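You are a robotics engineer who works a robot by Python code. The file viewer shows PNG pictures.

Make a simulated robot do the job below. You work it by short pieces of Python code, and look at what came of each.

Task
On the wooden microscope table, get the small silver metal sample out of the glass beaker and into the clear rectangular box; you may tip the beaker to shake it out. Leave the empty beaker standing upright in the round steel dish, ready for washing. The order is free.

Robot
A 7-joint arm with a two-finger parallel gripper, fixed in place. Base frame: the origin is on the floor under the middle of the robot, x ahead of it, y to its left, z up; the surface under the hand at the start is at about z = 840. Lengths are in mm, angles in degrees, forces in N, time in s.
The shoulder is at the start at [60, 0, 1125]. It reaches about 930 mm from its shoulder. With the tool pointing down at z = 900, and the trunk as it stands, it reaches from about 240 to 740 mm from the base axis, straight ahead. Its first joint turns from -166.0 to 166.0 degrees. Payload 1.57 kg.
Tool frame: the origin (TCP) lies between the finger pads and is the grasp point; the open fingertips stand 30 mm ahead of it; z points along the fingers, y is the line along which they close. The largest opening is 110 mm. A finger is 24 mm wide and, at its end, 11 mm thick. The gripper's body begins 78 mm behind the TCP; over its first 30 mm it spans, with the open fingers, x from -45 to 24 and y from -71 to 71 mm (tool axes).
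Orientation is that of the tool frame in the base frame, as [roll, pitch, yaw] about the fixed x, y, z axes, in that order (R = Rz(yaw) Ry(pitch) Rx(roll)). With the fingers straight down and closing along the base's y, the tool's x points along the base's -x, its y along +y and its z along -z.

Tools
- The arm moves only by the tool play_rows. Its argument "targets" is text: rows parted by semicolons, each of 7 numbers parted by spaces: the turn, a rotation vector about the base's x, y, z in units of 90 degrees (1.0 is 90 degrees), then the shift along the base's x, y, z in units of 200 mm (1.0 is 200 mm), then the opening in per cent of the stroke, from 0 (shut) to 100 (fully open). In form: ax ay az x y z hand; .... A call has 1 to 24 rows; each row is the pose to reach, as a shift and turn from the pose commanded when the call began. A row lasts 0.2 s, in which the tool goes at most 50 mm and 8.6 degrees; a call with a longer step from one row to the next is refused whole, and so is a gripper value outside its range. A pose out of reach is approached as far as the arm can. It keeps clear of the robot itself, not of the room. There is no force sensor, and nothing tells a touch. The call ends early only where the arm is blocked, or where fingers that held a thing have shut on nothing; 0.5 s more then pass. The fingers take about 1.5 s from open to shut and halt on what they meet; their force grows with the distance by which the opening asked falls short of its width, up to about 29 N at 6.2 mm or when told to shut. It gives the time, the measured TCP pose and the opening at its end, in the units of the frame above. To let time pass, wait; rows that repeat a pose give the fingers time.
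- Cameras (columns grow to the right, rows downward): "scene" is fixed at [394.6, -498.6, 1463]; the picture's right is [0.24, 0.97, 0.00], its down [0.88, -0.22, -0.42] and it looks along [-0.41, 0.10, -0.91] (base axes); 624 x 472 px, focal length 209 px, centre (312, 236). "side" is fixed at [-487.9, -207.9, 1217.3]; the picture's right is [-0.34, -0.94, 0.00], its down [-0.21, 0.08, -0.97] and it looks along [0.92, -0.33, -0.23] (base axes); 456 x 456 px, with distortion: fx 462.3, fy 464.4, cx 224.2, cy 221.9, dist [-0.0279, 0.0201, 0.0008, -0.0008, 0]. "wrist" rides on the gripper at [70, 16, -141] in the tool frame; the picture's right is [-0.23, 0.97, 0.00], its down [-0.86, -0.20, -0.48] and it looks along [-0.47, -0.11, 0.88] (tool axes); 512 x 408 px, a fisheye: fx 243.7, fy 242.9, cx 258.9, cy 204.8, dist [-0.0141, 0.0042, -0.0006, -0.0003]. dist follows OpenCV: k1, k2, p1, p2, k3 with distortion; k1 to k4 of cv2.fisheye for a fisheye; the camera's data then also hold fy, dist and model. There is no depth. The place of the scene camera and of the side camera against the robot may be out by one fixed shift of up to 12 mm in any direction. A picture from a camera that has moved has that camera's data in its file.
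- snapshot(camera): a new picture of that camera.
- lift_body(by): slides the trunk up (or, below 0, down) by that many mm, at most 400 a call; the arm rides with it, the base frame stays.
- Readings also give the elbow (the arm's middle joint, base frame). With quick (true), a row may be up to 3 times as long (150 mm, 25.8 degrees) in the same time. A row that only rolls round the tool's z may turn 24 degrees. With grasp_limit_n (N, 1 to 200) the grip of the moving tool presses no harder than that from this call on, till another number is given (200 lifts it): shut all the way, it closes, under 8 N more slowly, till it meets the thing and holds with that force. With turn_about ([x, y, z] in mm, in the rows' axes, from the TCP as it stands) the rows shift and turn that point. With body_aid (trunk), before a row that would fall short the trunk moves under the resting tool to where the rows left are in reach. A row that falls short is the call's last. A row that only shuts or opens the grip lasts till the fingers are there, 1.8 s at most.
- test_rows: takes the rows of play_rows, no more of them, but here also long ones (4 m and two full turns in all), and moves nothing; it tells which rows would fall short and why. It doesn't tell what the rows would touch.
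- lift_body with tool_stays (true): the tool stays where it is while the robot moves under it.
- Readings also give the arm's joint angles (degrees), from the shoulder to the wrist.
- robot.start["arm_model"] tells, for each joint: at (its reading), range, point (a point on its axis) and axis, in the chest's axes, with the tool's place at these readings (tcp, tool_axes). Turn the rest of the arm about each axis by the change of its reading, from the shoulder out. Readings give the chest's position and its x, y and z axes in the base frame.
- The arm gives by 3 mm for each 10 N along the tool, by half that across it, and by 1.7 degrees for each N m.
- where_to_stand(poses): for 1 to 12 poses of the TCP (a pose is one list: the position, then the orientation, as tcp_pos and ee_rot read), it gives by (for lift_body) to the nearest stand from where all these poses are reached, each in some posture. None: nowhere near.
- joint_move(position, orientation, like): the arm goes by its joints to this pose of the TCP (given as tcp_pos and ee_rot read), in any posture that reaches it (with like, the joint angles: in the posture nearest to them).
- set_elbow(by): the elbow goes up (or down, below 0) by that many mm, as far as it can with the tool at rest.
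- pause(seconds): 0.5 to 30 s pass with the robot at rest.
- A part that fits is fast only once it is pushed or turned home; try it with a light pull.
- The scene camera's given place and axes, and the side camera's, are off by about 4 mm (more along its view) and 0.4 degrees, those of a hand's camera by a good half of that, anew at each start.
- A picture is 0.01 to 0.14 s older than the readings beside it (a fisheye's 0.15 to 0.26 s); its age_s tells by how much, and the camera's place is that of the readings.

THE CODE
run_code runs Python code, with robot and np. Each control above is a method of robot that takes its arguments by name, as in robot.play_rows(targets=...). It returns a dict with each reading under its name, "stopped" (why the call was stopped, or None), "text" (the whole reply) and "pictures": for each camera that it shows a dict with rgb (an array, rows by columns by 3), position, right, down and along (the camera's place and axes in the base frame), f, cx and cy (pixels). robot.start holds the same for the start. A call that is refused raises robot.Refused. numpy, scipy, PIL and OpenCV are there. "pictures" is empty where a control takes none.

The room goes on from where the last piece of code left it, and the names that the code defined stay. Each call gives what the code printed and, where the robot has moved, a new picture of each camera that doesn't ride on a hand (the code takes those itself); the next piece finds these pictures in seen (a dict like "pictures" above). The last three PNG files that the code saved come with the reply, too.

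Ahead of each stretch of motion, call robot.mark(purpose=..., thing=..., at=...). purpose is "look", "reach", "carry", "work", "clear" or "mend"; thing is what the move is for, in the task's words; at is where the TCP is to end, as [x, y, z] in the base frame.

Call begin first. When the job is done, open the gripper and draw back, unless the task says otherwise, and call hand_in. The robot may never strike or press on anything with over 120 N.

Request:
begin()

```text
The code runs in /workdir/runs/start0.
time_s: 0.0
tcp_pos: [65.9, -520.6, 1188.1]
ee_rot: [-179.9, 0.0, -180.0]
grip_width: 109.9
joint angles: [88.3, 14.6, 15.1, 60.3, 7.0, 90.1, -95.4]
elbow: [66.4, -152.3, 1393.5]
trunk travel left (down, up): [-532.0, 58.0]
chest position: [0.2, -1.5, 1124.9]
chest axes: [[1.0, 0.0004, 0.0], [-0.0004, 1.0, 0.0001], [0.0, -0.0001, 1.0]]
at 0 s; pictures: scene, side
```

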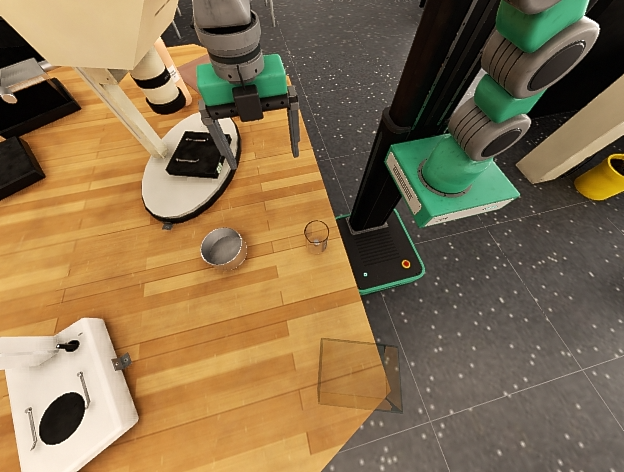

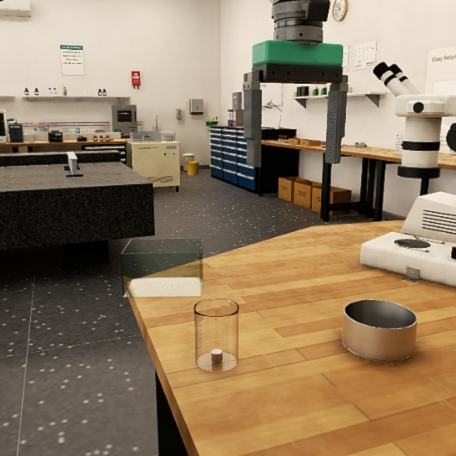

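```python
import cv2, json
from PIL import Image
s=robot.start
for k,v in s.items():
    if k!='pictures': print(k, v)
P={}
for c in ['scene','side','wrist']:
    r=robot.snapshot(camera=c)
    p=r['pictures'][c]; P[c]=p
    print(c,{k:v for k,v in p.items() if k!='rgb'})
def crop(p,box,scale,name):
    im=Image.fromarray(p['rgb']).crop(box)
    im=im.resize((int(im.width*scale),int(im.height*scale)),Image.BICUBIC); im.save(name)
crop(P['scene'],(180,190,430,440),4,'a.png')
crop(P['side'],(100,210,440,400),4,'b.png')
crop(P['wrist'],(0,0,512,408),2,'c.png')
```

```text
stopped None
text time_s: 0.0
tcp_pos: [65.9, -520.6, 1188.1]
ee_rot: [-179.9, 0.0, -180.0]
grip_width: 109.9
joint angles: [88.3, 14.6, 15.1, 60.3, 7.0, 90.1, -95.4]
elbow: [66.4, -152.3, 1393.5]
trunk travel left (down, up): [-532.0, 58.0]
chest position: [0.2, -1.5, 1124.9]
chest axes: [[1.0, 0.0004, 0.0], [-0.0004, 1.0, 0.0001], [0.0, -0.0001, 1.0]]
time_s 0.0
tcp_pos [65.9, -520.6, 1188.1]
ee_rot [-179.9, 0.0, -180.0]
grip_width 109.9
joint angles [88.3, 14.6, 15.1, 60.3, 7.0, 90.1, -95.4]
elbow [66.4, -152.3, 1393.5]
trunk travel left (down, up) [-532.0, 58.0]
chest position [0.2, -1.5, 1124.9]
chest axes [[1.0, 0.0004, 0.0], [-0.0004, 1.0, 0.0001], [0.0, -0.0001, 1.0]]
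arm_model {'at': [88.32, 14.56, 15.06, 60.27, 7.01, 90.11, -95.35], 'range': [[-164.0, 164.0], [-84.0, 118.0], [-26.0, 95.0], [2.0, 147.0], [-84.0, 84.0], [-115.0, 115.0], [-172.0, 172.0]], 'point': [[60.0, 0.1, -164.0], [60.0, 0.1, 0.1], [61.2, -39.2, 151.5], [64.4, -148.7, 269.1], [73.0, -441.4, 306.8], [65.8, -518.4, 306.9], [65.8, -518.4, 236.9]], 'axis': [[0.0, -0.0001, -1.0], [0.9996, 0.0293, 0.0], [0.9996, 0.0293, 0.0], [0.9996, 0.0293, 0.0], [0.0, -0.002, -1.0], [0.9957, -0.0929, 0.0002], [0.0002, -0.0001, -1.0]], 'slides': [False, False, False, False, False, False, False], 'tcp': [65.9, -518.4, 63.9], 'tool_axes': [[-1.0, -0.0004, -0.0002], [-0.0004, 1.0, -0.0001], [0.0002, -0.0001, -1.0]]}
scene {'position': array([ 394.6, -498.6, 1463. ]), 'right': array([0.243, 0.97 , 0.   ]), 'down': array([ 0.88  , -0.2204, -0.4208]), 'along': array([-0.4082,  0.1022, -0.9072]), 'f': 209.1, 'cx': 312.0, 'cy': 236.0, 'age_s': 0.044}
side {'position': array([-487.9, -207.9, 1217.3]), 'right': array([-0.34  , -0.9404,  0.    ]), 'down': array([-0.2132,  0.0771, -0.974 ]), 'along': array([ 0.9159, -0.3311, -0.2267]), 'f': 462.3, 'cx': 224.2, 'cy': 221.9, 'fy': 464.4, 'dist': array([-0.0279,  0.0201,  0.0008, -0.0008,  0.    ]), 'model': 'radial', 'age_s': 0.027}
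wrist {'position': array([  -3.6, -503. , 1330.1]), 'right': array([ 0.2263,  0.974 , -0.001 ]), 'down': array([ 0.855 , -0.1982,  0.4792]), 'along': array([ 0.4666, -0.1093, -0.8777]), 'f': 243.7, 'cx': 258.9, 'cy': 204.8, 'fy': 242.9, 'dist': array([-0.0141,  0.0042, -0.0006, -0.0003]), 'model': 'fisheye', 'age_s': 0.18}
at 0 s; pictures: a.png, b.png, c.png
```

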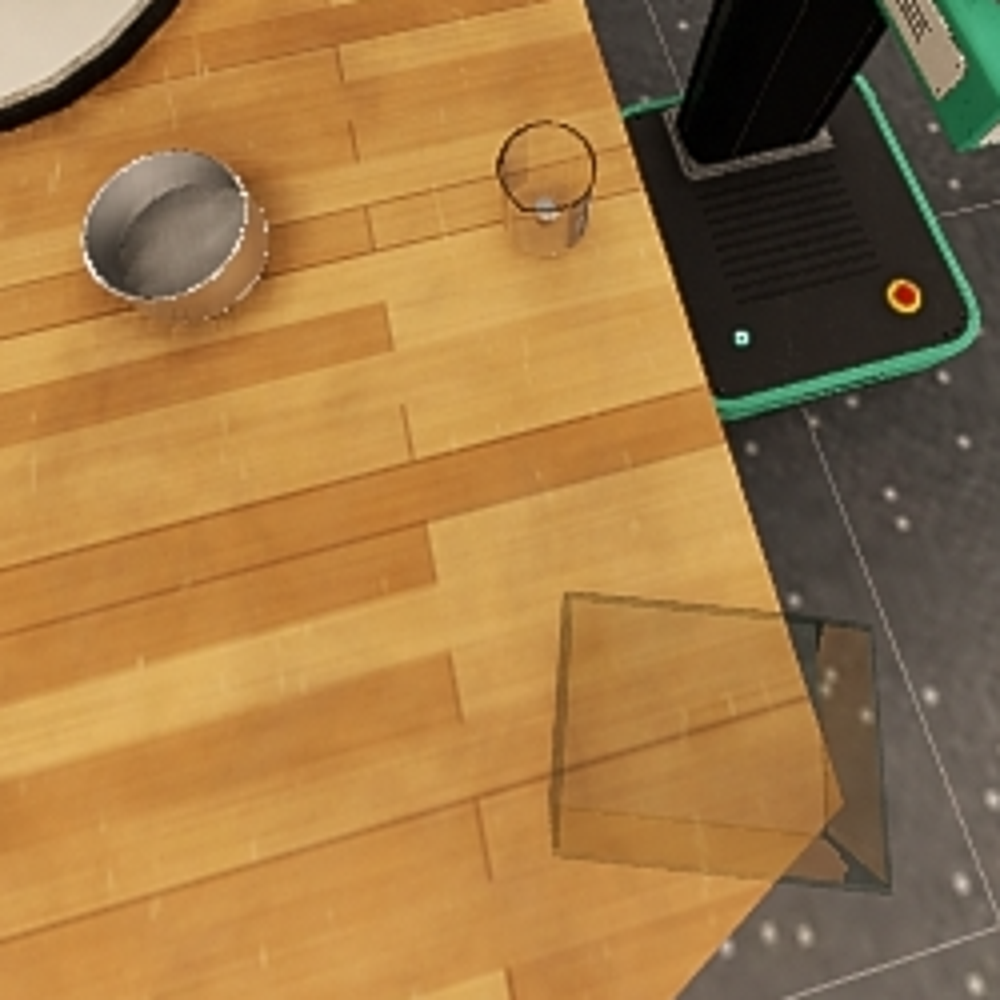

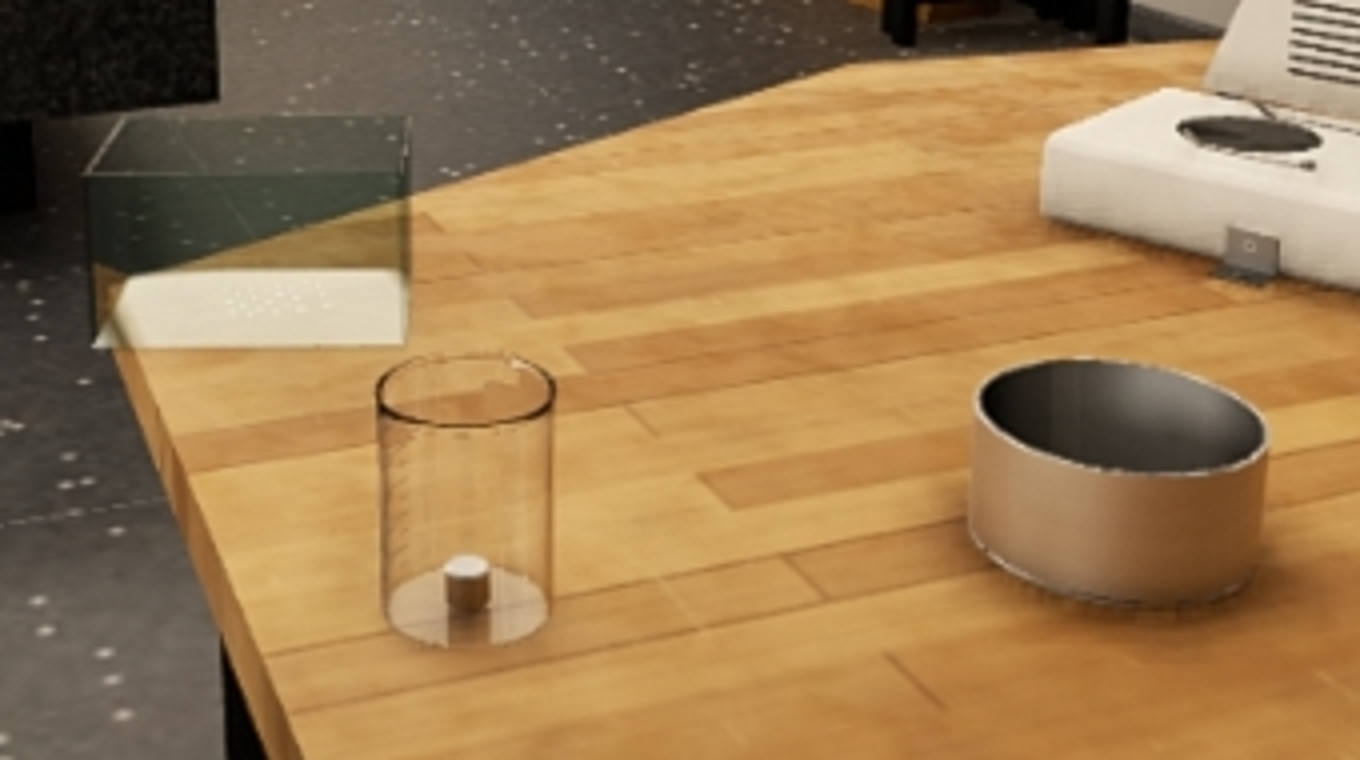

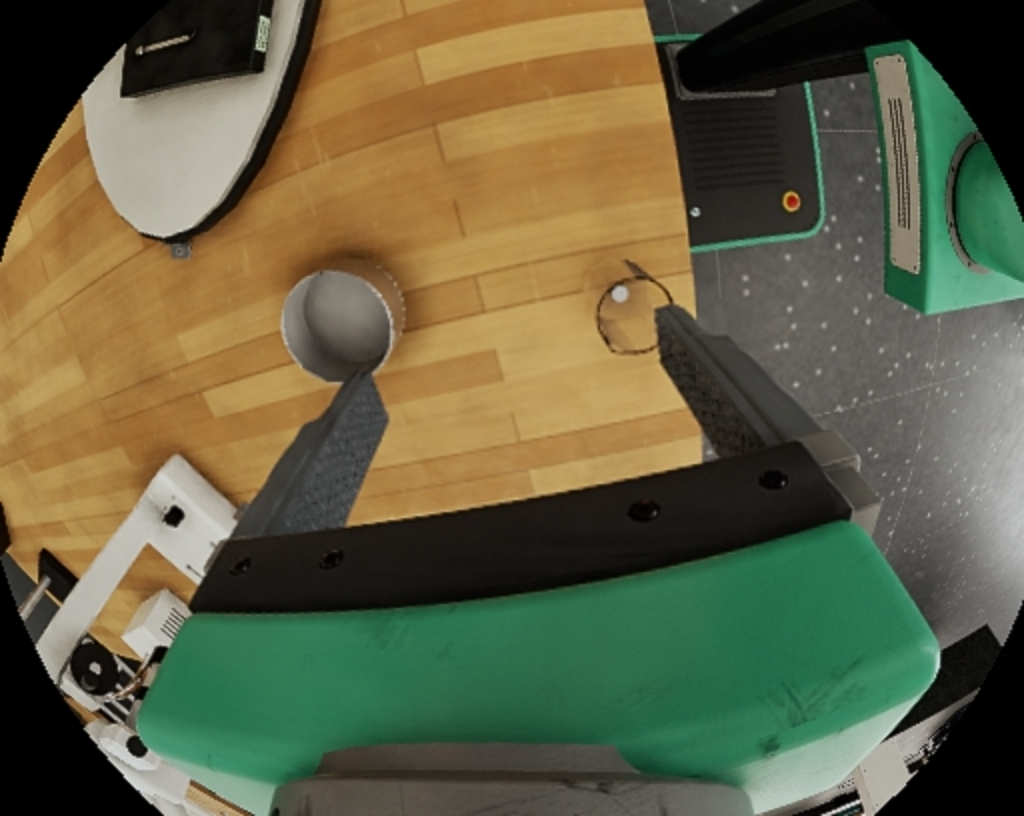

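```python
from scipy.spatial.transform import Rotation as Rot
from scipy.optimize import least_squares
def Kof(p): return np.array([[p['f'],0,p['cx']],[0,p.get('fy',p['f']),p['cy']],[0,0,1.]])
def Rof(p): return np.array([p['right'],p['down'],p['along']],float)
def proj(p,X):
    X=np.atleast_2d(np.array(X,float)); c=(X-p['position'])@Rof(p).T
    m=p.get('model')
    if m=='fisheye':
        r=np.hypot(c[:,0],c[:,1]); th=np.arctan2(r,c[:,2]); k=p['dist']
        td=th*(1+k[0]*th**2+k[1]*th**4+k[2]*th**6+k[3]*th**8)
        return np.c_[p['f']*td*c[:,0]/r+p['cx'],p['fy']*td*c[:,1]/r+p['cy']]
    d=np.array(p['dist'],float) if m=='radial' else np.zeros(5)
    return cv2.projectPoints(c,np.zeros(3),np.zeros(3),Kof(p),d)[0][:,0]
def ray(p,uv):
    uv=np.array(uv,float).reshape(1,1,2); m=p.get('model')
    if m=='fisheye': n=cv2.fisheye.undistortPoints(uv,Kof(p),np.array(p['dist'],float))[0,0]
    elif m=='radial': n=cv2.undistortPoints(uv,Kof(p),np.array(p['dist'],float))[0,0]
    else: n=[(uv[0,0,0]-p['cx'])/p['f'],(uv[0,0,1]-p['cy'])/p['f']]
    d=Rof(p).T@np.array([n[0],n[1],1.]); return d/np.linalg.norm(d)
def onz(p,uv,z):
    d=ray(p,uv); o=np.array(p['position']); return o+d*(z-o[2])/d[2]
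def tri(obs):
    A=np.zeros((3,3));b=np.zeros(3)
    for p,uv in obs:
        d=ray(p,uv);M=np.eye(3)-np.outer(d,d);A+=M;b+=M@p['position']
    X=np.linalg.solve(A,b)
    return X.round(1),[round(float(np.linalg.norm(np.cross(X-p['position'],ray(p,uv)))),1) for p,uv in obs]
sc=lambda u,v:(180+u/4-.5,190+v/4-.5)
sd=lambda u,v:(100+u/4-.5,210+v/4-.5)
wr=lambda u,v:(u/2-.5,v/2-.5)
S,D,W=P['scene'],P['side'],P['wrist']
print('beaker rim',tri([(S,sc(547,166)),(D,sd(466,390)),(W,wr(636,315))]))
print('sample top',tri([(S,sc(546,207)),(D,sd(466,566)),(W,wr(620,294))]))
print('dish rim',tri([(S,sc(166,225)),(D,sd(1122,416)),(W,wr(338,325))]))
for a,b in [((566,593),(411,172)),((873,626),(84,176)),((891,891),(124,117)),((553,855),(410,117))]:
    print('box',tri([(S,sc(*a)),(D,sd(*b))]))
crop(P['scene'],(295,210,340,265),16,'a.png')
crop(P['side'],(185,290,250,380),11,'b.png')
crop(P['scene'],(305,325,415,425),9,'c.png')
```

```text
beaker rim (array([ 141.8, -425.4,  926.9]), [2.9, 3.2, 5.9])
sample top (array([ 142. , -425.2,  852.7]), [3.3, 3.2, 6.1])
dish rim (array([  99.7, -704.9,  890.4]), [3.0, 4.4, 7.1])
box (array([ 408.9, -481.9,  933.3]), [0.8, 0.8])
box (array([ 467. , -318.9,  931.6]), [1.1, 1.1])
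box (array([ 579.2, -357.8,  931.3]), [0.4, 0.4])
box (array([ 524.2, -518.4,  930.4]), [0.5, 0.5])
at 0 s; pictures: a.png, b.png, c.png
```

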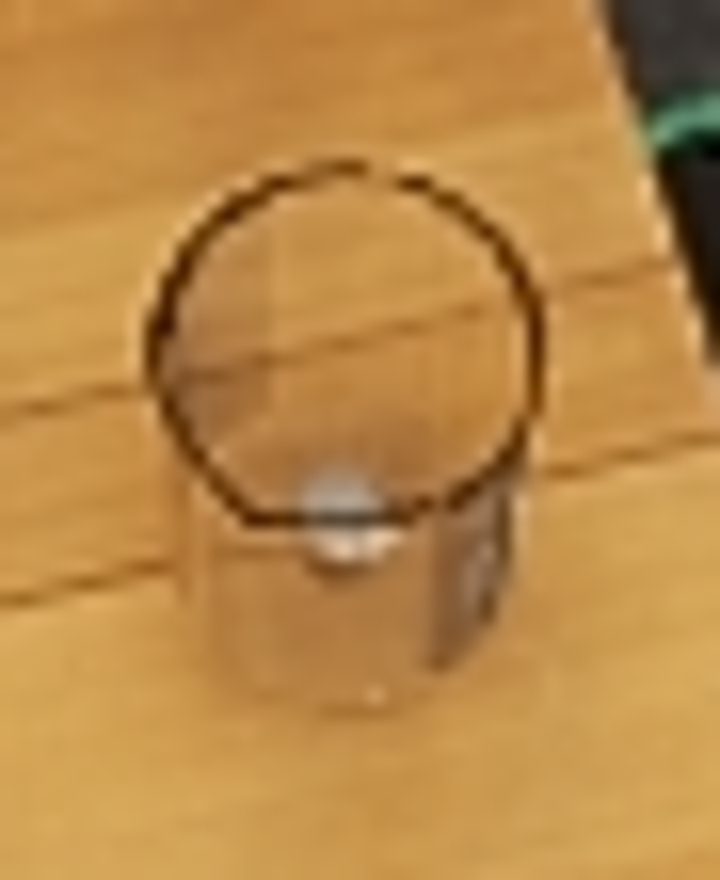

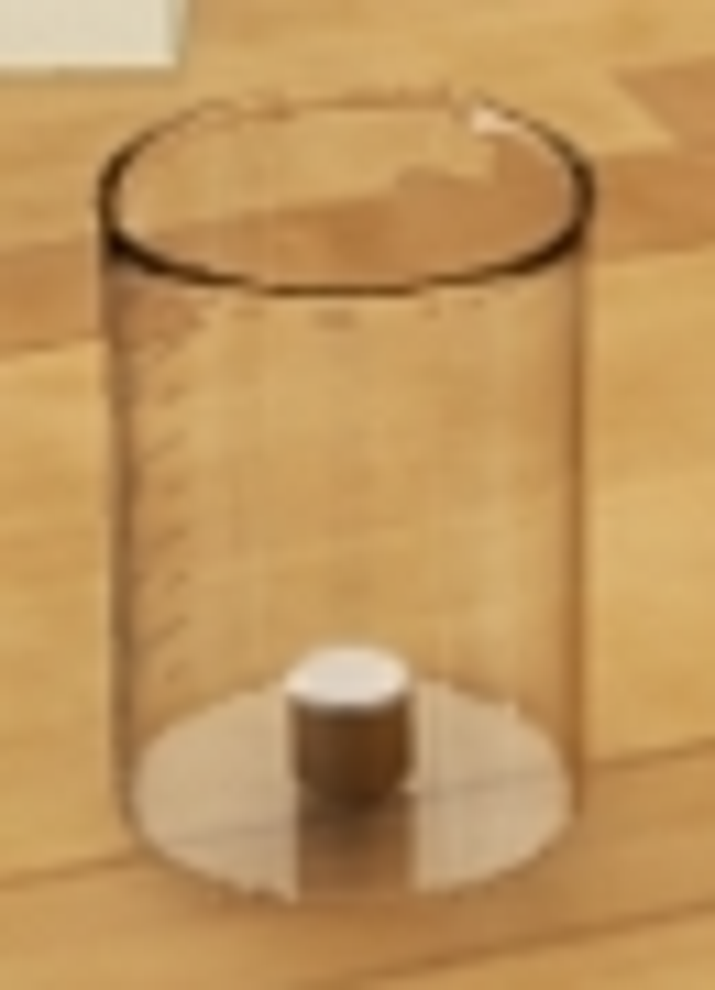

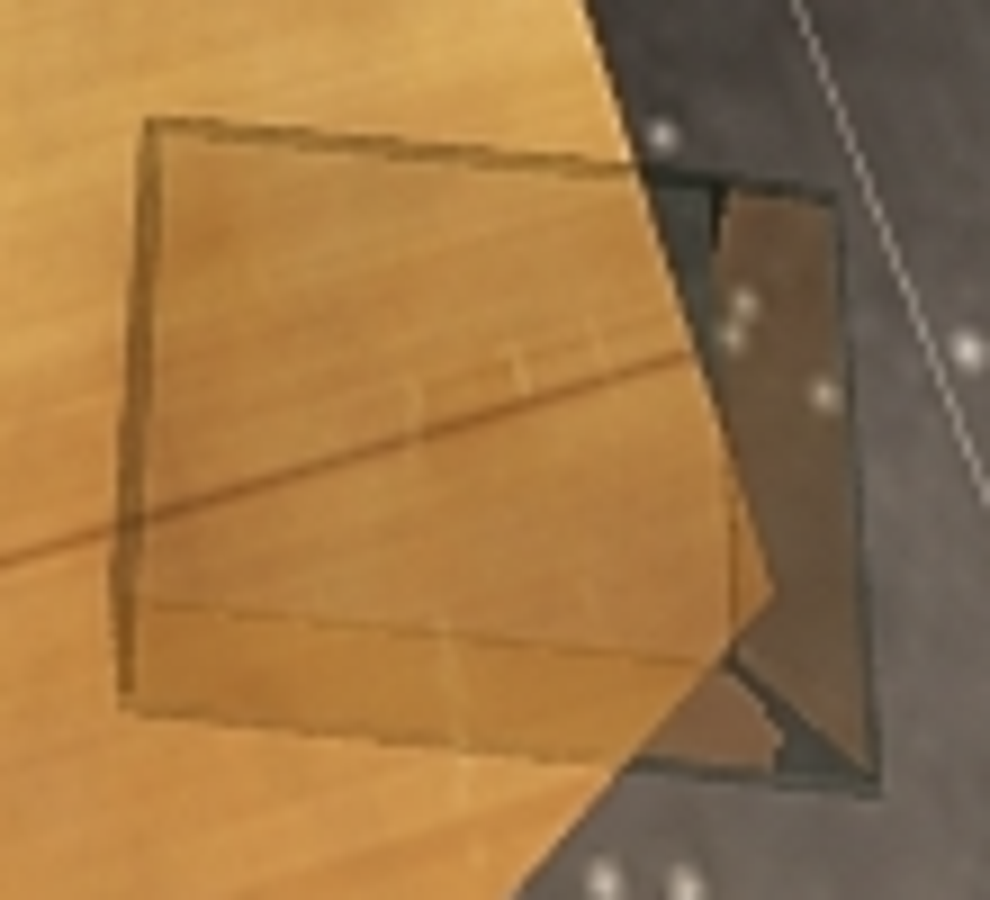

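```python
from PIL import ImageDraw
def over(p,box,scale,name,pts=None,lines=None):
    im=Image.fromarray(p['rgb']).crop(box)
    im=im.resize((int(im.width*scale),int(im.height*scale)),Image.BICUBIC)
    d=ImageDraw.Draw(im)
    T=lambda X:[((u+.5-box[0])*scale,(v+.5-box[1])*scale) for u,v in proj(p,X)]
    if pts is not None:
        for x,y in T(pts): d.ellipse([x-2,y-2,x+2,y+2],fill=(255,0,0))
    for L in (lines or []): d.line(T(L),fill=(0,120,255),width=1)
    if name: im.save(name)
    return im
tcp=np.array(s['tcp_pos']);R0=Rot.from_euler('xyz',s['ee_rot'],degrees=True).as_matrix()
tips=np.array([tcp+R0@np.array([x,y,30]) for x in(-12,12) for y in(-66,-55,55,66)])
over(S,(190,70,310,180),8,'a.png',tips)
over(D,(230,60,360,180),8,'b.png',tips)
over(W,(120,110,380,260),4,'c.png',tips)
print('beaker rim',tri([(S,sc(547,166)),(D,sd(466,390))]))
print('sample top',tri([(S,sc(546,207)),(D,sd(466,566))]))
print('dish rim',tri([(S,sc(166,225)),(D,sd(1122,416))]))
for z in(920,925,930,935):print(z,onz(W,wr(636,315),z))
for z in(850,855,860):print(z,onz(W,wr(620,294),z))
for z in(885,890,895):print(z,onz(W,wr(338,325),z))
```

```text
beaker rim (array([ 141.8, -422.5,  928.2]), [0.3, 0.3])
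sample top (array([ 141.5, -421.9,  854. ]), [0.2, 0.2])
dish rim (array([ 102.8, -702.1,  890.7]), [0.4, 0.4])
920 [ 143.02195572 -430.08193324  920.        ]
925 [ 141.2343191  -430.97096112  925.        ]
930 [ 139.44668248 -431.859989    930.        ]
935 [ 137.65904585 -432.74901688  935.        ]
850 [ 142.09396046 -430.95732284  850.        ]
855 [ 140.57663115 -431.70761108  855.        ]
860 [ 139.05930184 -432.45789932  860.        ]
885 [  96.37813033 -712.98918444  885.        ]
890 [  95.25503294 -710.63028549  890.        ]
895 [  94.13193554 -708.27138654  895.        ]
at 0 s; pictures: a.png, b.png, c.png
```

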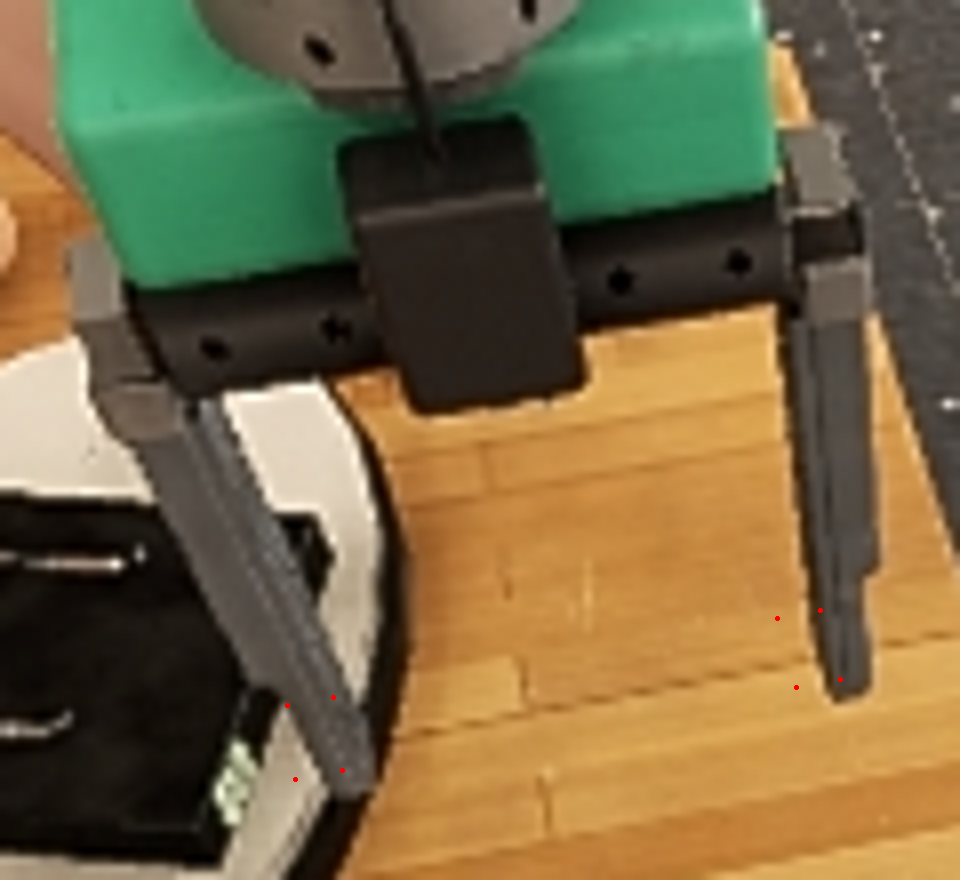

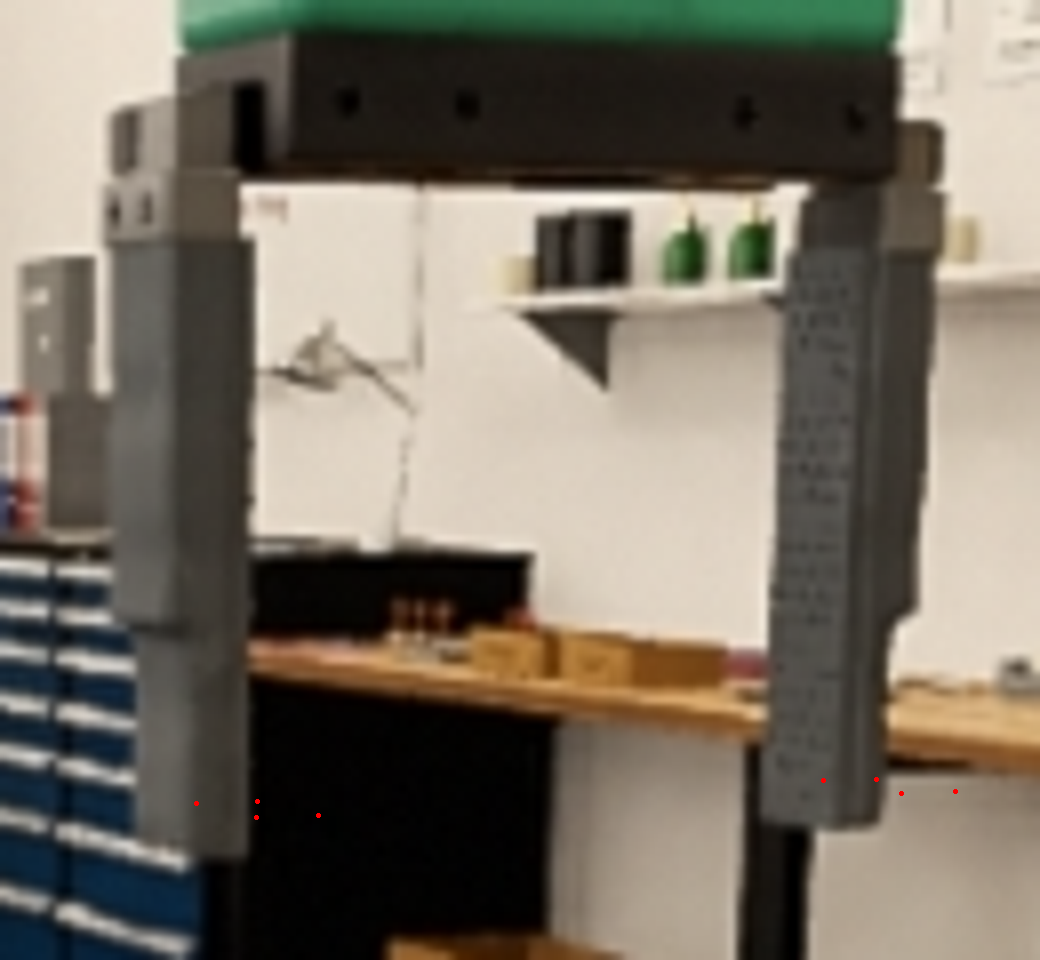

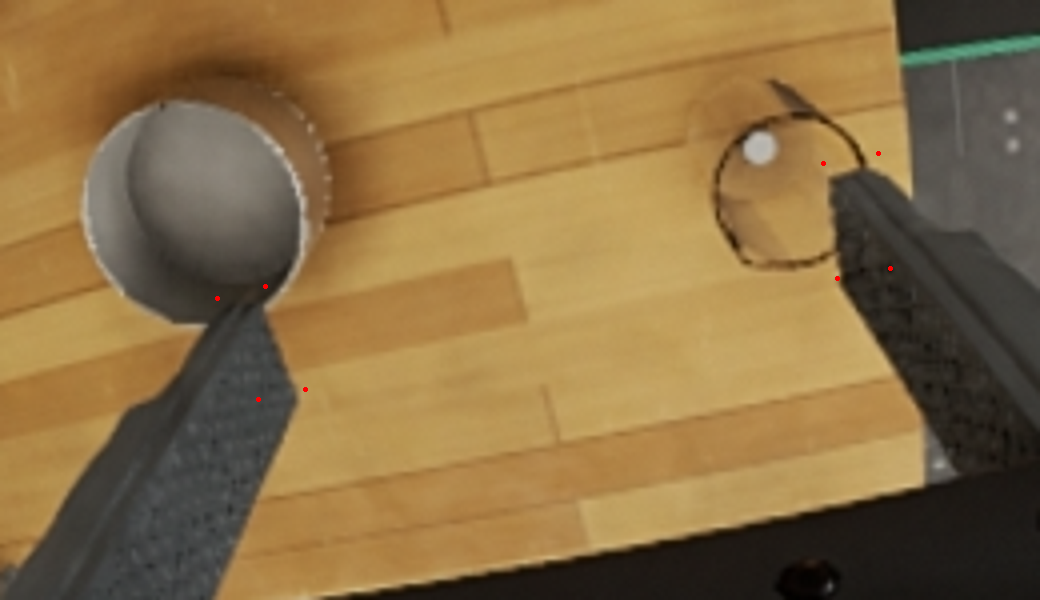

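```python
fs=lambda u,v:(190+u/8-.5,70+v/8-.5)
fd=lambda u,v:(230+u/8-.5,60+v/8-.5)
T=lambda x,y:tcp+R0@np.array([x,y,30])
obs=[(S,fs(830,700),T(-12,55)),(S,fs(375,790),T(-12,-55)),(S,fs(870,692),T(-12,64)),(S,fs(335,798),T(-12,-64)),
(D,fd(246,858),T(12,55)),(D,fd(840,828),T(12,-55)),(D,fd(762,820),T(-12,-55)),(D,fd(135,845),T(-12,64)),(D,fd(880,823),T(12,-64)),(D,fd(192,858),T(12,64))]
f=lambda d:np.concatenate([proj(p,X+d)[0]-uv for p,uv,X in obs])
r=least_squares(f,np.zeros(3));print(r.x,r.fun.round(1))
dsh=r.x
def fix(p):
    q=dict(p); q['position']=np.array(p['position'])-dsh; return q
S2,D2=fix(S),fix(D)
print('beaker rim',tri([(S2,sc(547,166)),(D2,sd(466,390)),(W,wr(636,315))]))
print('sample top',tri([(S2,sc(546,207)),(D2,sd(466,566)),(W,wr(620,294))]))
print('dish rim',tri([(S2,sc(166,225)),(D2,sd(1122,416)),(W,wr(338,325))]))
boxc=np.array([tri([(S2,sc(*a)),(D2,sd(*b))])[0] for a,b in [((566,593),(411,172)),((873,626),(84,176)),((891,891),(124,117)),((553,855),(410,117))]])
print(boxc,boxc.mean(0))
# table points
print('table',tri([(S2,sc(390,349)),(D2,sd(696,475)),(W,wr(499,375))]),tri([(S2,sc(385,302)),(D2,sd(730,510)),(W,wr(496,349))]),tri([(S2,sc(373,250)),(D2,sd(781,555)),(W,wr(483,311))]))
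def circ(c,r,n=60):
    a=np.linspace(0,2*np.pi,n);return np.c_[c[0]+r*np.cos(a),c[1]+r*np.sin(a),np.full(n,c[2])]
```

```text
[ 3.2043268   9.81320821 -5.89504655] [ 1.2  1.   2.3  0.1  0.7  1.2  2.5  0.   1.  -0.7 -0.  -0.   0.3 -0.7
  1.3 -0.7  0.6  0.4  1.4 -0.5]
beaker rim (array([ 138.3, -432.3,  934. ]), [0.2, 0.5, 0.4])
sample top (array([ 138.7, -432. ,  859.9]), [0.4, 0.4, 0.6])
dish rim (array([  97.1, -710.6,  895.7]), [2.7, 2.0, 3.7])
[[ 405.7 -491.7  939.2]
 [ 463.8 -328.7  937.5]
 [ 576.  -367.6  937.2]
 [ 521.  -528.2  936.3]] [ 491.625 -429.05   937.55 ]
table (array([ 213.2, -573.2,  838.6]), [1.7, 4.4, 4.7]) (array([ 178. , -570.2,  840.6]), [1.0, 1.7, 0.9]) (array([ 133.3, -572.2,  841.1]), [0.9, 2.3, 1.6])
at 0 s; pictures: none, as the robot has not moved
```

```python
B=np.array([138.4,-432.2]); 
L=[circ([*B,934],32.5),circ([*B,841],32)]
ims=[over(S2,(295,210,340,270),12,None,lines=L),over(D2,(185,290,250,380),8,None,lines=L),over(W,(285,120,345,180),12,None,lines=L)]
def cat(ims,name):
    w=sum(i.width for i in ims);h=max(i.height for i in ims);o=Image.new('RGB',(w,h));x=0
    for i in ims:o.paste(i,(x,0));x+=i.width
    o.save(name)
cat(ims,'a.png')
Dc=np.array([97.,-710.6])
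L=[circ([*Dc,896],59),circ([*Dc,841],59)]
cat([over(S2,(190,220,260,280),9,None,lines=L),over(D2,(335,290,425,370),7,None,lines=L),over(W,(135,120,210,200),7,None,lines=L)],'b.png')
bl=np.r_[boxc,boxc[:1]]; bb=bl.copy();bb[:,2]=841
cat([over(S2,(305,325,415,425),7,None,lines=[bl,bb]),over(D2,(110,225,215,310),8,None,lines=[bl,bb])],'c.png')
```

```text
at 0 s; pictures: a.png, b.png, c.png
```

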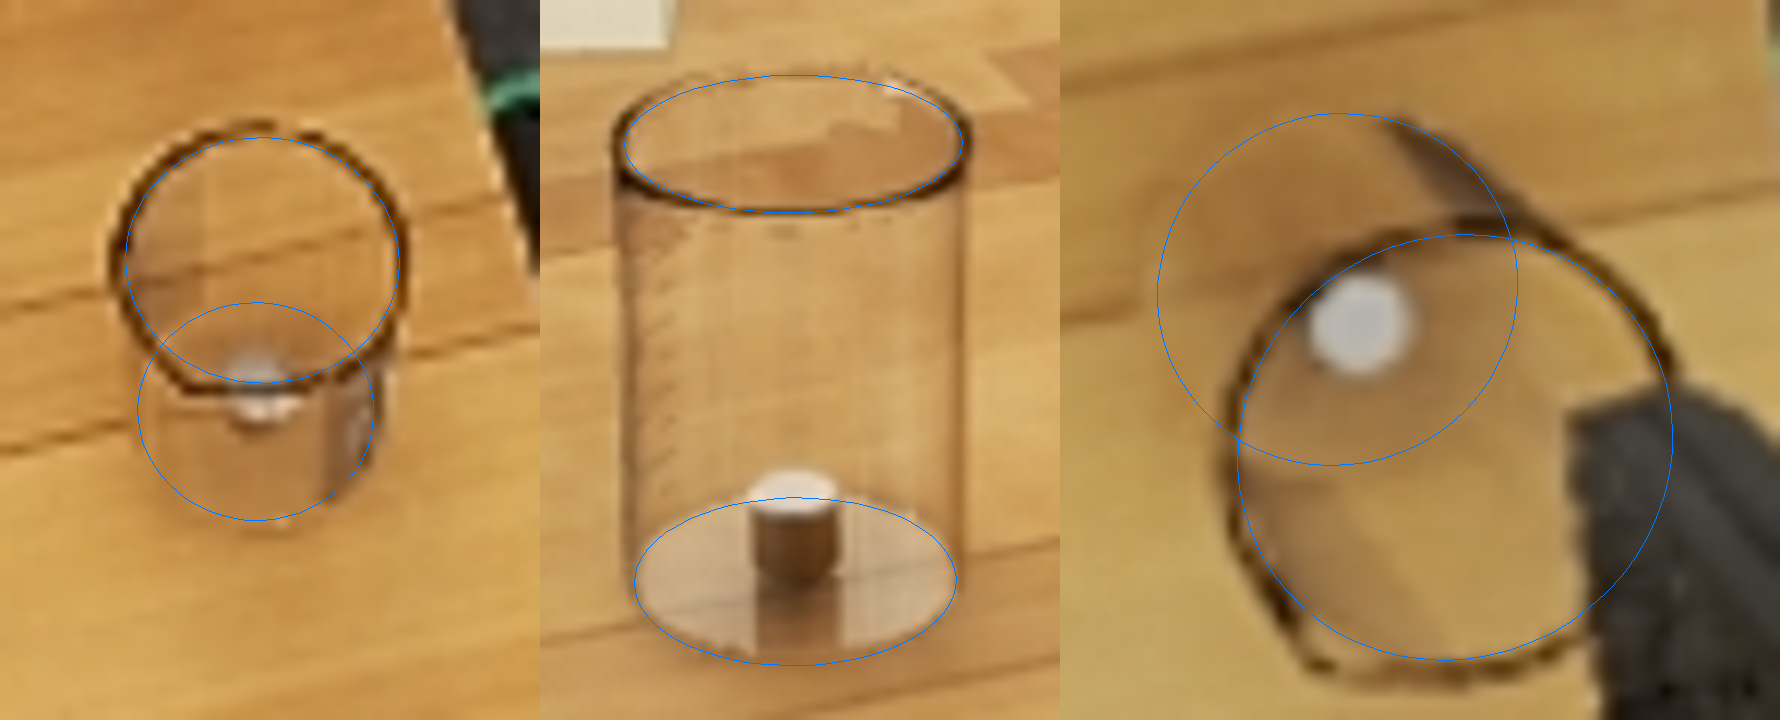

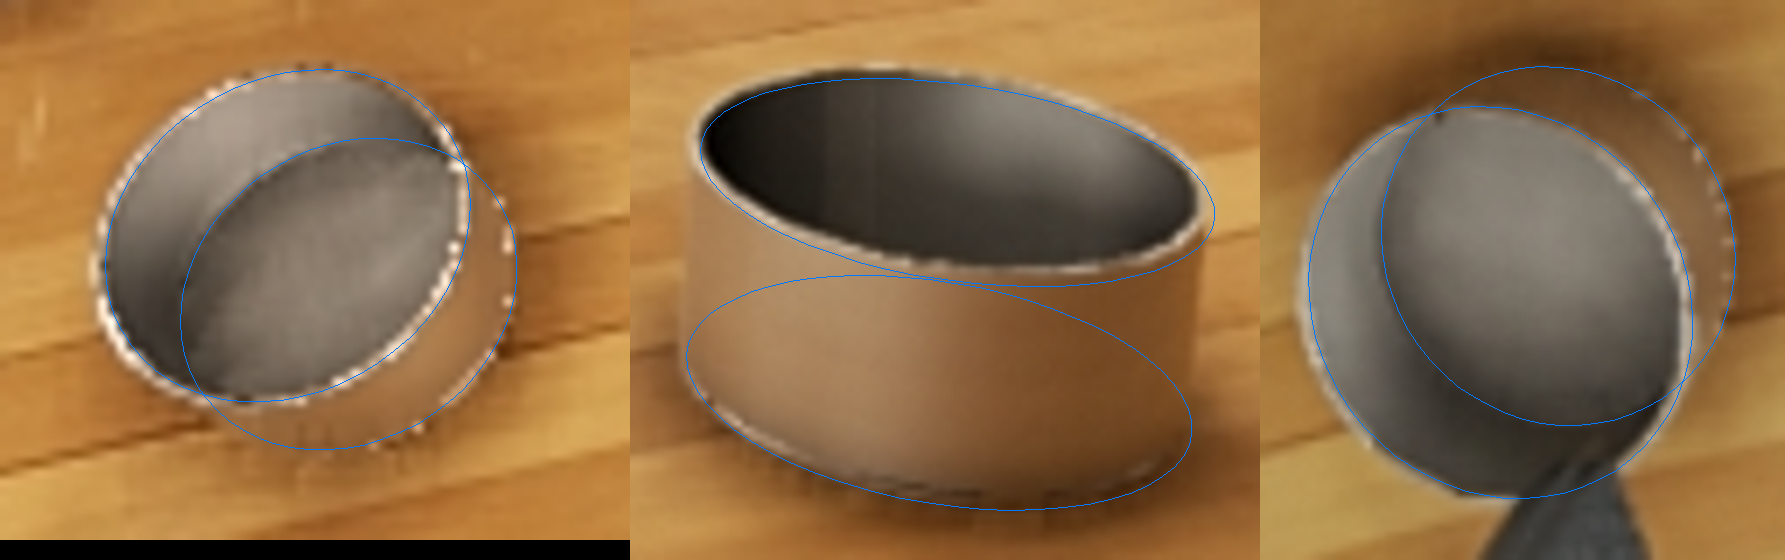

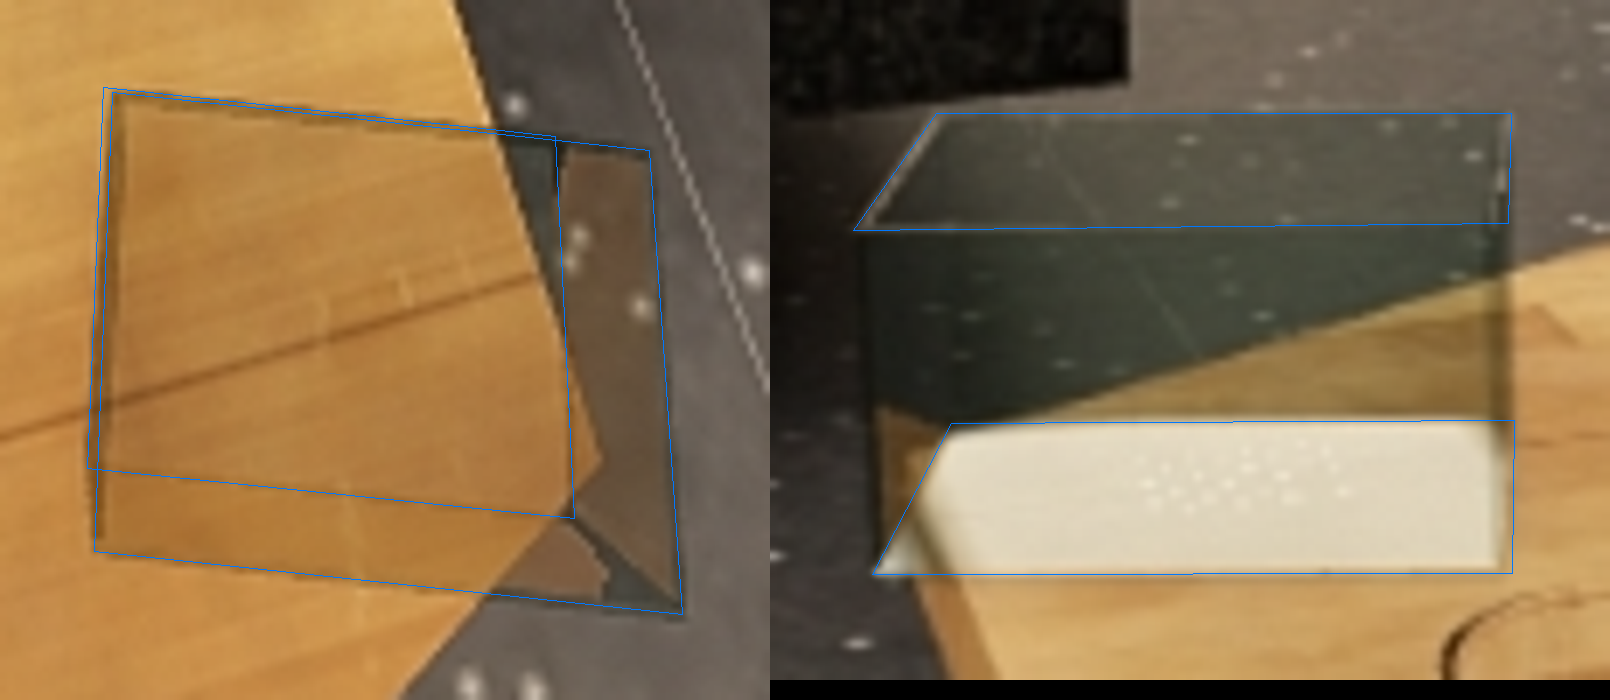

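```python
crop(D,(220,0,380,120),7,'a.png'); crop(S,(0,0,320,240),4,'b.png')
sp=onz(W,(285+(1310-1060)/12-.5,120+665/12-.5),934); sp2=onz(S2,(295+250/16-.5,210+520/16-.5),934)
for q in(sp,sp2):print('spout',np.degrees(np.arctan2(q[1]-B[1],q[0]-B[0])),np.linalg.norm(q[:2]-B))
def Rtool(psi,beta,rho=0):
    p,b=np.radians([psi,beta]); z=np.array([np.cos(p)*np.cos(b),np.sin(p)*np.cos(b),-np.sin(b)])
    y=np.array([-np.sin(p),np.cos(p),0]); x=np.cross(y,z)
    return np.c_[x,y,z]@Rot.from_euler('z',rho,degrees=True).as_matrix()
eul=lambda R:Rot.from_matrix(R).as_euler('xyz',degrees=True).round(2).tolist()
am=s['arm_model']; chest=np.array(s['chest position'])
def fk(q,ch=chest):
    R=np.eye(3);t=np.zeros(3);pts=[]
    for i in range(7):
        a=np.array(am['axis'][i]);p=np.array(am['point'][i]);pts.append(R@p+t+ch)
        Ri=Rot.from_rotvec(a/np.linalg.norm(a)*np.radians(q[i]-am['at'][i])).as_matrix()
        t=t+R@(p-Ri@p);R=R@Ri
    return R@np.array(am['tcp'])+t+ch,R@np.array(am['tool_axes']).T,np.array(pts)
rng=np.array(am['range'])
def ik(p,R,q0):
    def f(q):
        a,b,_=fk(q);return np.r_[a-p,500*Rot.from_matrix(b@R.T).as_rotvec(),0.02*(q-q0)]
    r=least_squares(f,q0,bounds=(rng[:,0],rng[:,1]));return r.x,np.linalg.norm(r.fun[:6])
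AL=27;PSI=-80
Rg=Rtool(PSI,AL); print(Rg.round(2))
Cg=np.array([138.2,-432.2,914.]); Pg=Cg-9*Rg[:,2]
q0=np.array(am['at'])
poses={'pre':(Pg+np.array([-4,22,70]),Rg),'grasp':(Pg,Rg),'pour':(np.array([478,-460,990]),Rtool(-52,20,-145)),'place':(np.array([98,-702,922]),Rtool(-87,AL))}
q=q0
for k,(p,R) in poses.items():
    q,e=ik(p,R,q);print(k,p.round(1),eul(R),q.round(0),round(e,2));print(fk(q)[2].round(0)[2:].tolist())
print(robot.where_to_stand(poses=[list(map(float,p))+eul(R) for p,R in poses.values()])['text'])
print('axis in pour',(poses['pour'][1]@Rg.T@[0,0,1]).round(2))
```

```text
spout -43.2390237393469 38.92963131406363
spout -41.406986511912045 38.53532754769794
[[-0.08  0.98  0.15]
 [ 0.45  0.17 -0.88]
 [-0.89  0.   -0.45]]
pre [ 132.8 -402.3  988.1] [-180.0, 63.0, 100.0] [ 79. -38.  48. 139.   1. -32.   1.] 0.03
[[42.0, 93.0, 1248.0], [54.0, 30.0, 1396.0], [89.0, -150.0, 1165.0], [95.0, -189.0, 1098.0], [106.0, -250.0, 1067.0]]
grasp [ 136.8 -424.3  918.1] [-180.0, 63.0, 100.0] [ 79. -23.  61. 124.   1. -45.   1.] 0.0
[[48.0, 60.0, 1268.0], [72.0, -63.0, 1369.0], [96.0, -187.0, 1102.0], [99.0, -211.0, 1028.0], [110.0, -272.0, 997.0]]
pour [ 478 -460  990] [-122.4, -50.33, -115.97] [  43.    2.   48.   94.   10.  -34. -136.] 0.01
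[[64.0, -5.0, 1281.0], [169.0, -103.0, 1353.0], [315.0, -240.0, 1135.0], [337.0, -280.0, 1073.0], [378.0, -332.0, 1049.0]]
place [  98 -702  922] [180.0, 63.0, 93.0] [ 87.  24.  42.  74.   0. -24.   0.] 0.01
[[64.0, -65.0, 1268.0], [72.0, -223.0, 1296.0], [84.0, -437.0, 1092.0], [87.0, -486.0, 1032.0], [90.0, -548.0, 1000.0]]
by: -200.0
axis in pour [-0.01  0.85 -0.53]
at 0 s; pictures: scene, side, a.png, b.png
```

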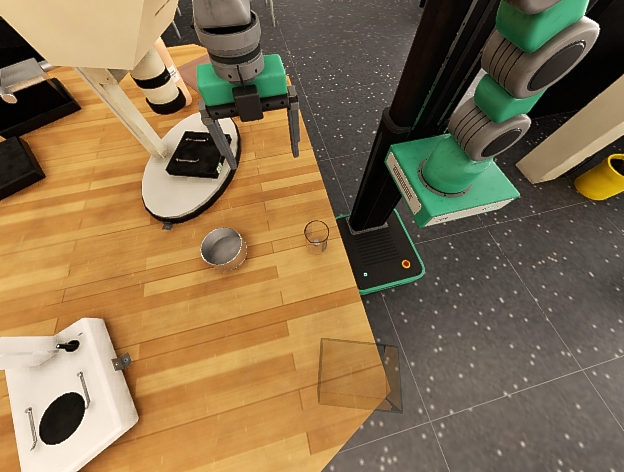

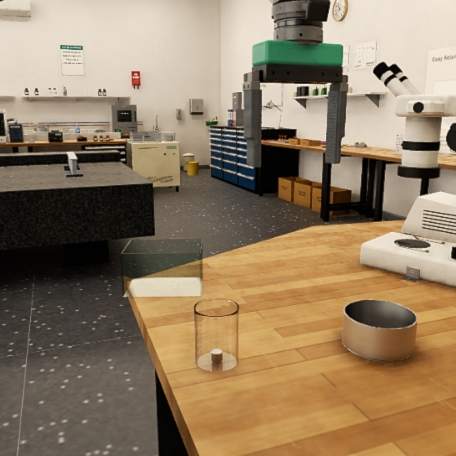

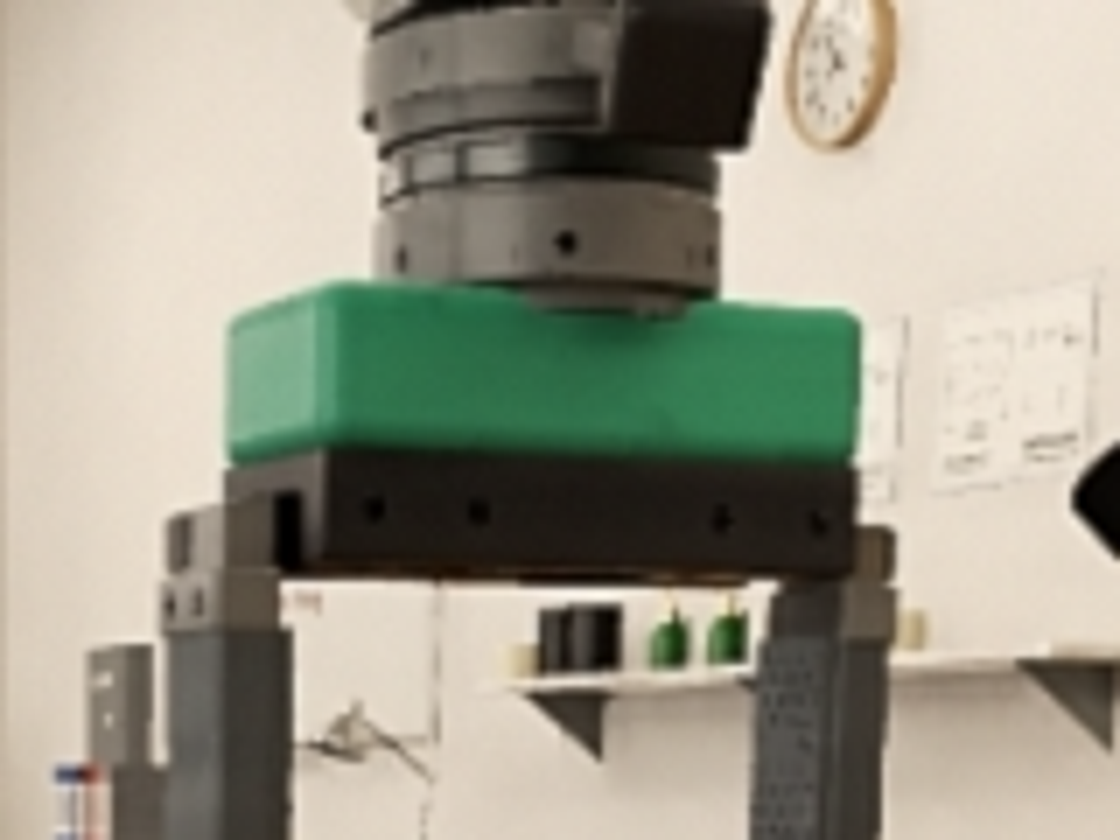

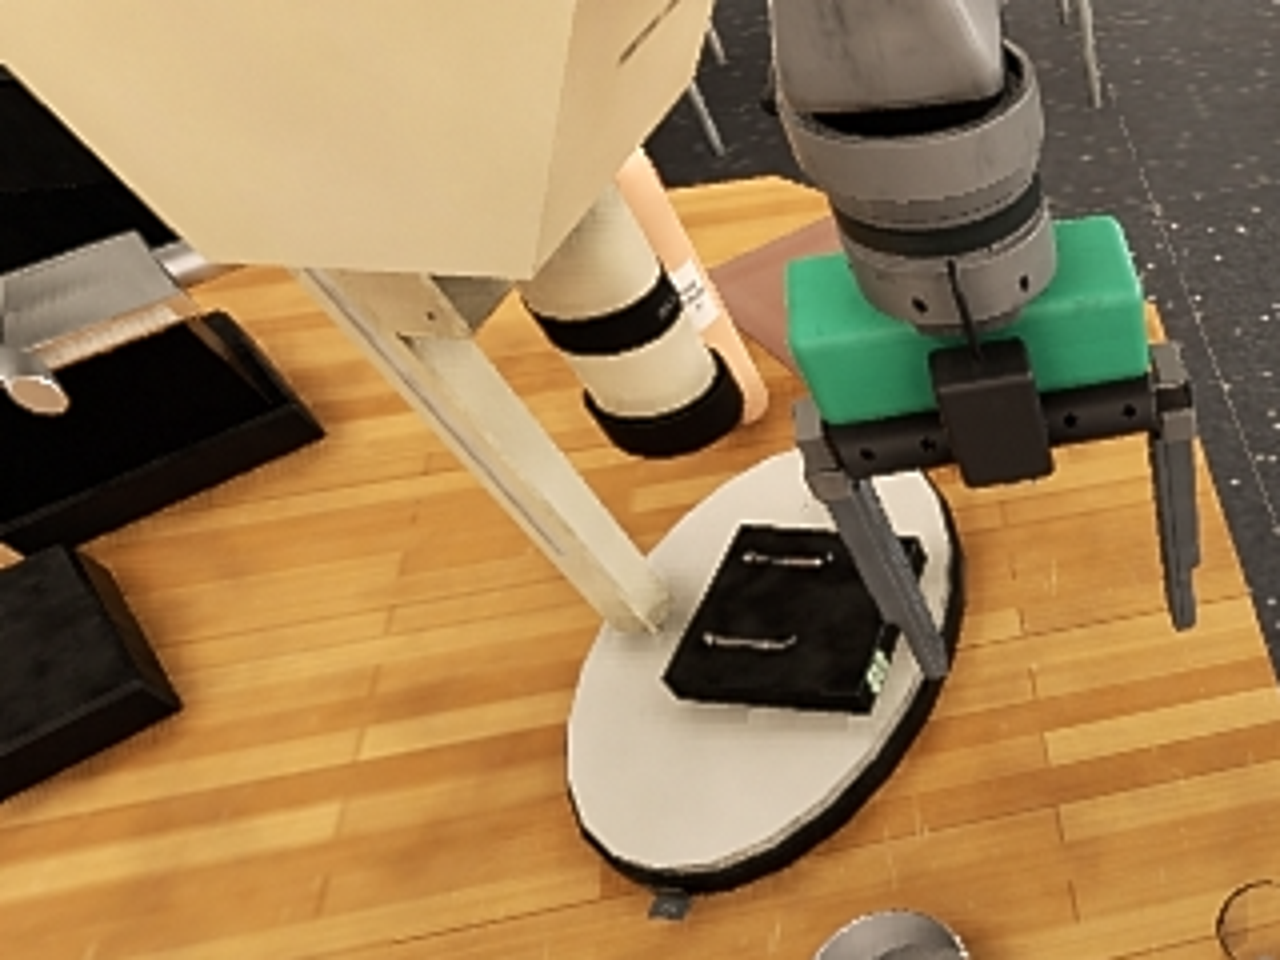

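```python
for k,(p,R) in poses.items():
    print(k,robot.where_to_stand(poses=[list(map(float,p))+eul(R)])['text'])
cmd=[tcp.copy(),R0.copy()]
def rows(path,base=None):
    p0,Rb=base or cmd
    return '; '.join(' '.join('%.5f'%v for v in np.r_[Rot.from_matrix(R@Rb.T).as_rotvec(degrees=True)/90,(np.array(p)-p0)/200,g]) for p,R,g in path)
def slerp(Ra,Rb,u): return Rot.from_rotvec(u*Rot.from_matrix(Rb@Ra.T).as_rotvec()).as_matrix()@Ra
def steps(path,base=None):
    p0,Rb=base or cmd;o=[]
    for p,R,g in path:
        o.append((round(float(np.linalg.norm(p-p0)),1),round(float(np.degrees(Rot.from_matrix(R@Rb.T).magnitude())),1)));p0,Rb=p,R
    return o
def ease(n,a=2,b=3):
    w=np.ones(n)
    for i in range(a): w[i]=(i+1)/(a+1)
    for i in range(b): w[-1-i]=min(w[-1-i],(i+1)/(b+1))
    return np.cumsum(w)/w.sum()
for AL in (27,32,37):
    Rg=Rtool(PSI,AL);Pg=Cg-9*Rg[:,2]; pre=Pg+np.array([-2,12,60])
    path=[(tcp+(pre-tcp)*u,slerp(R0,Rg,u),100) for u in ease(17)]+[(pre+(Pg-pre)*u,Rg,100) for u in ease(5,1,2)]
    print(AL,max(x[1] for x in steps(path)),robot.test_rows(targets=rows(path))['text'])
```

```text
pre by: -200.0
grasp by: 0.0
pour by: 0.0
place by: 0.0
27 6.8 every row is in reach
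32 6.6 every row is in reach
37 6.4 every row is in reach
at 0 s; pictures: scene, side
```

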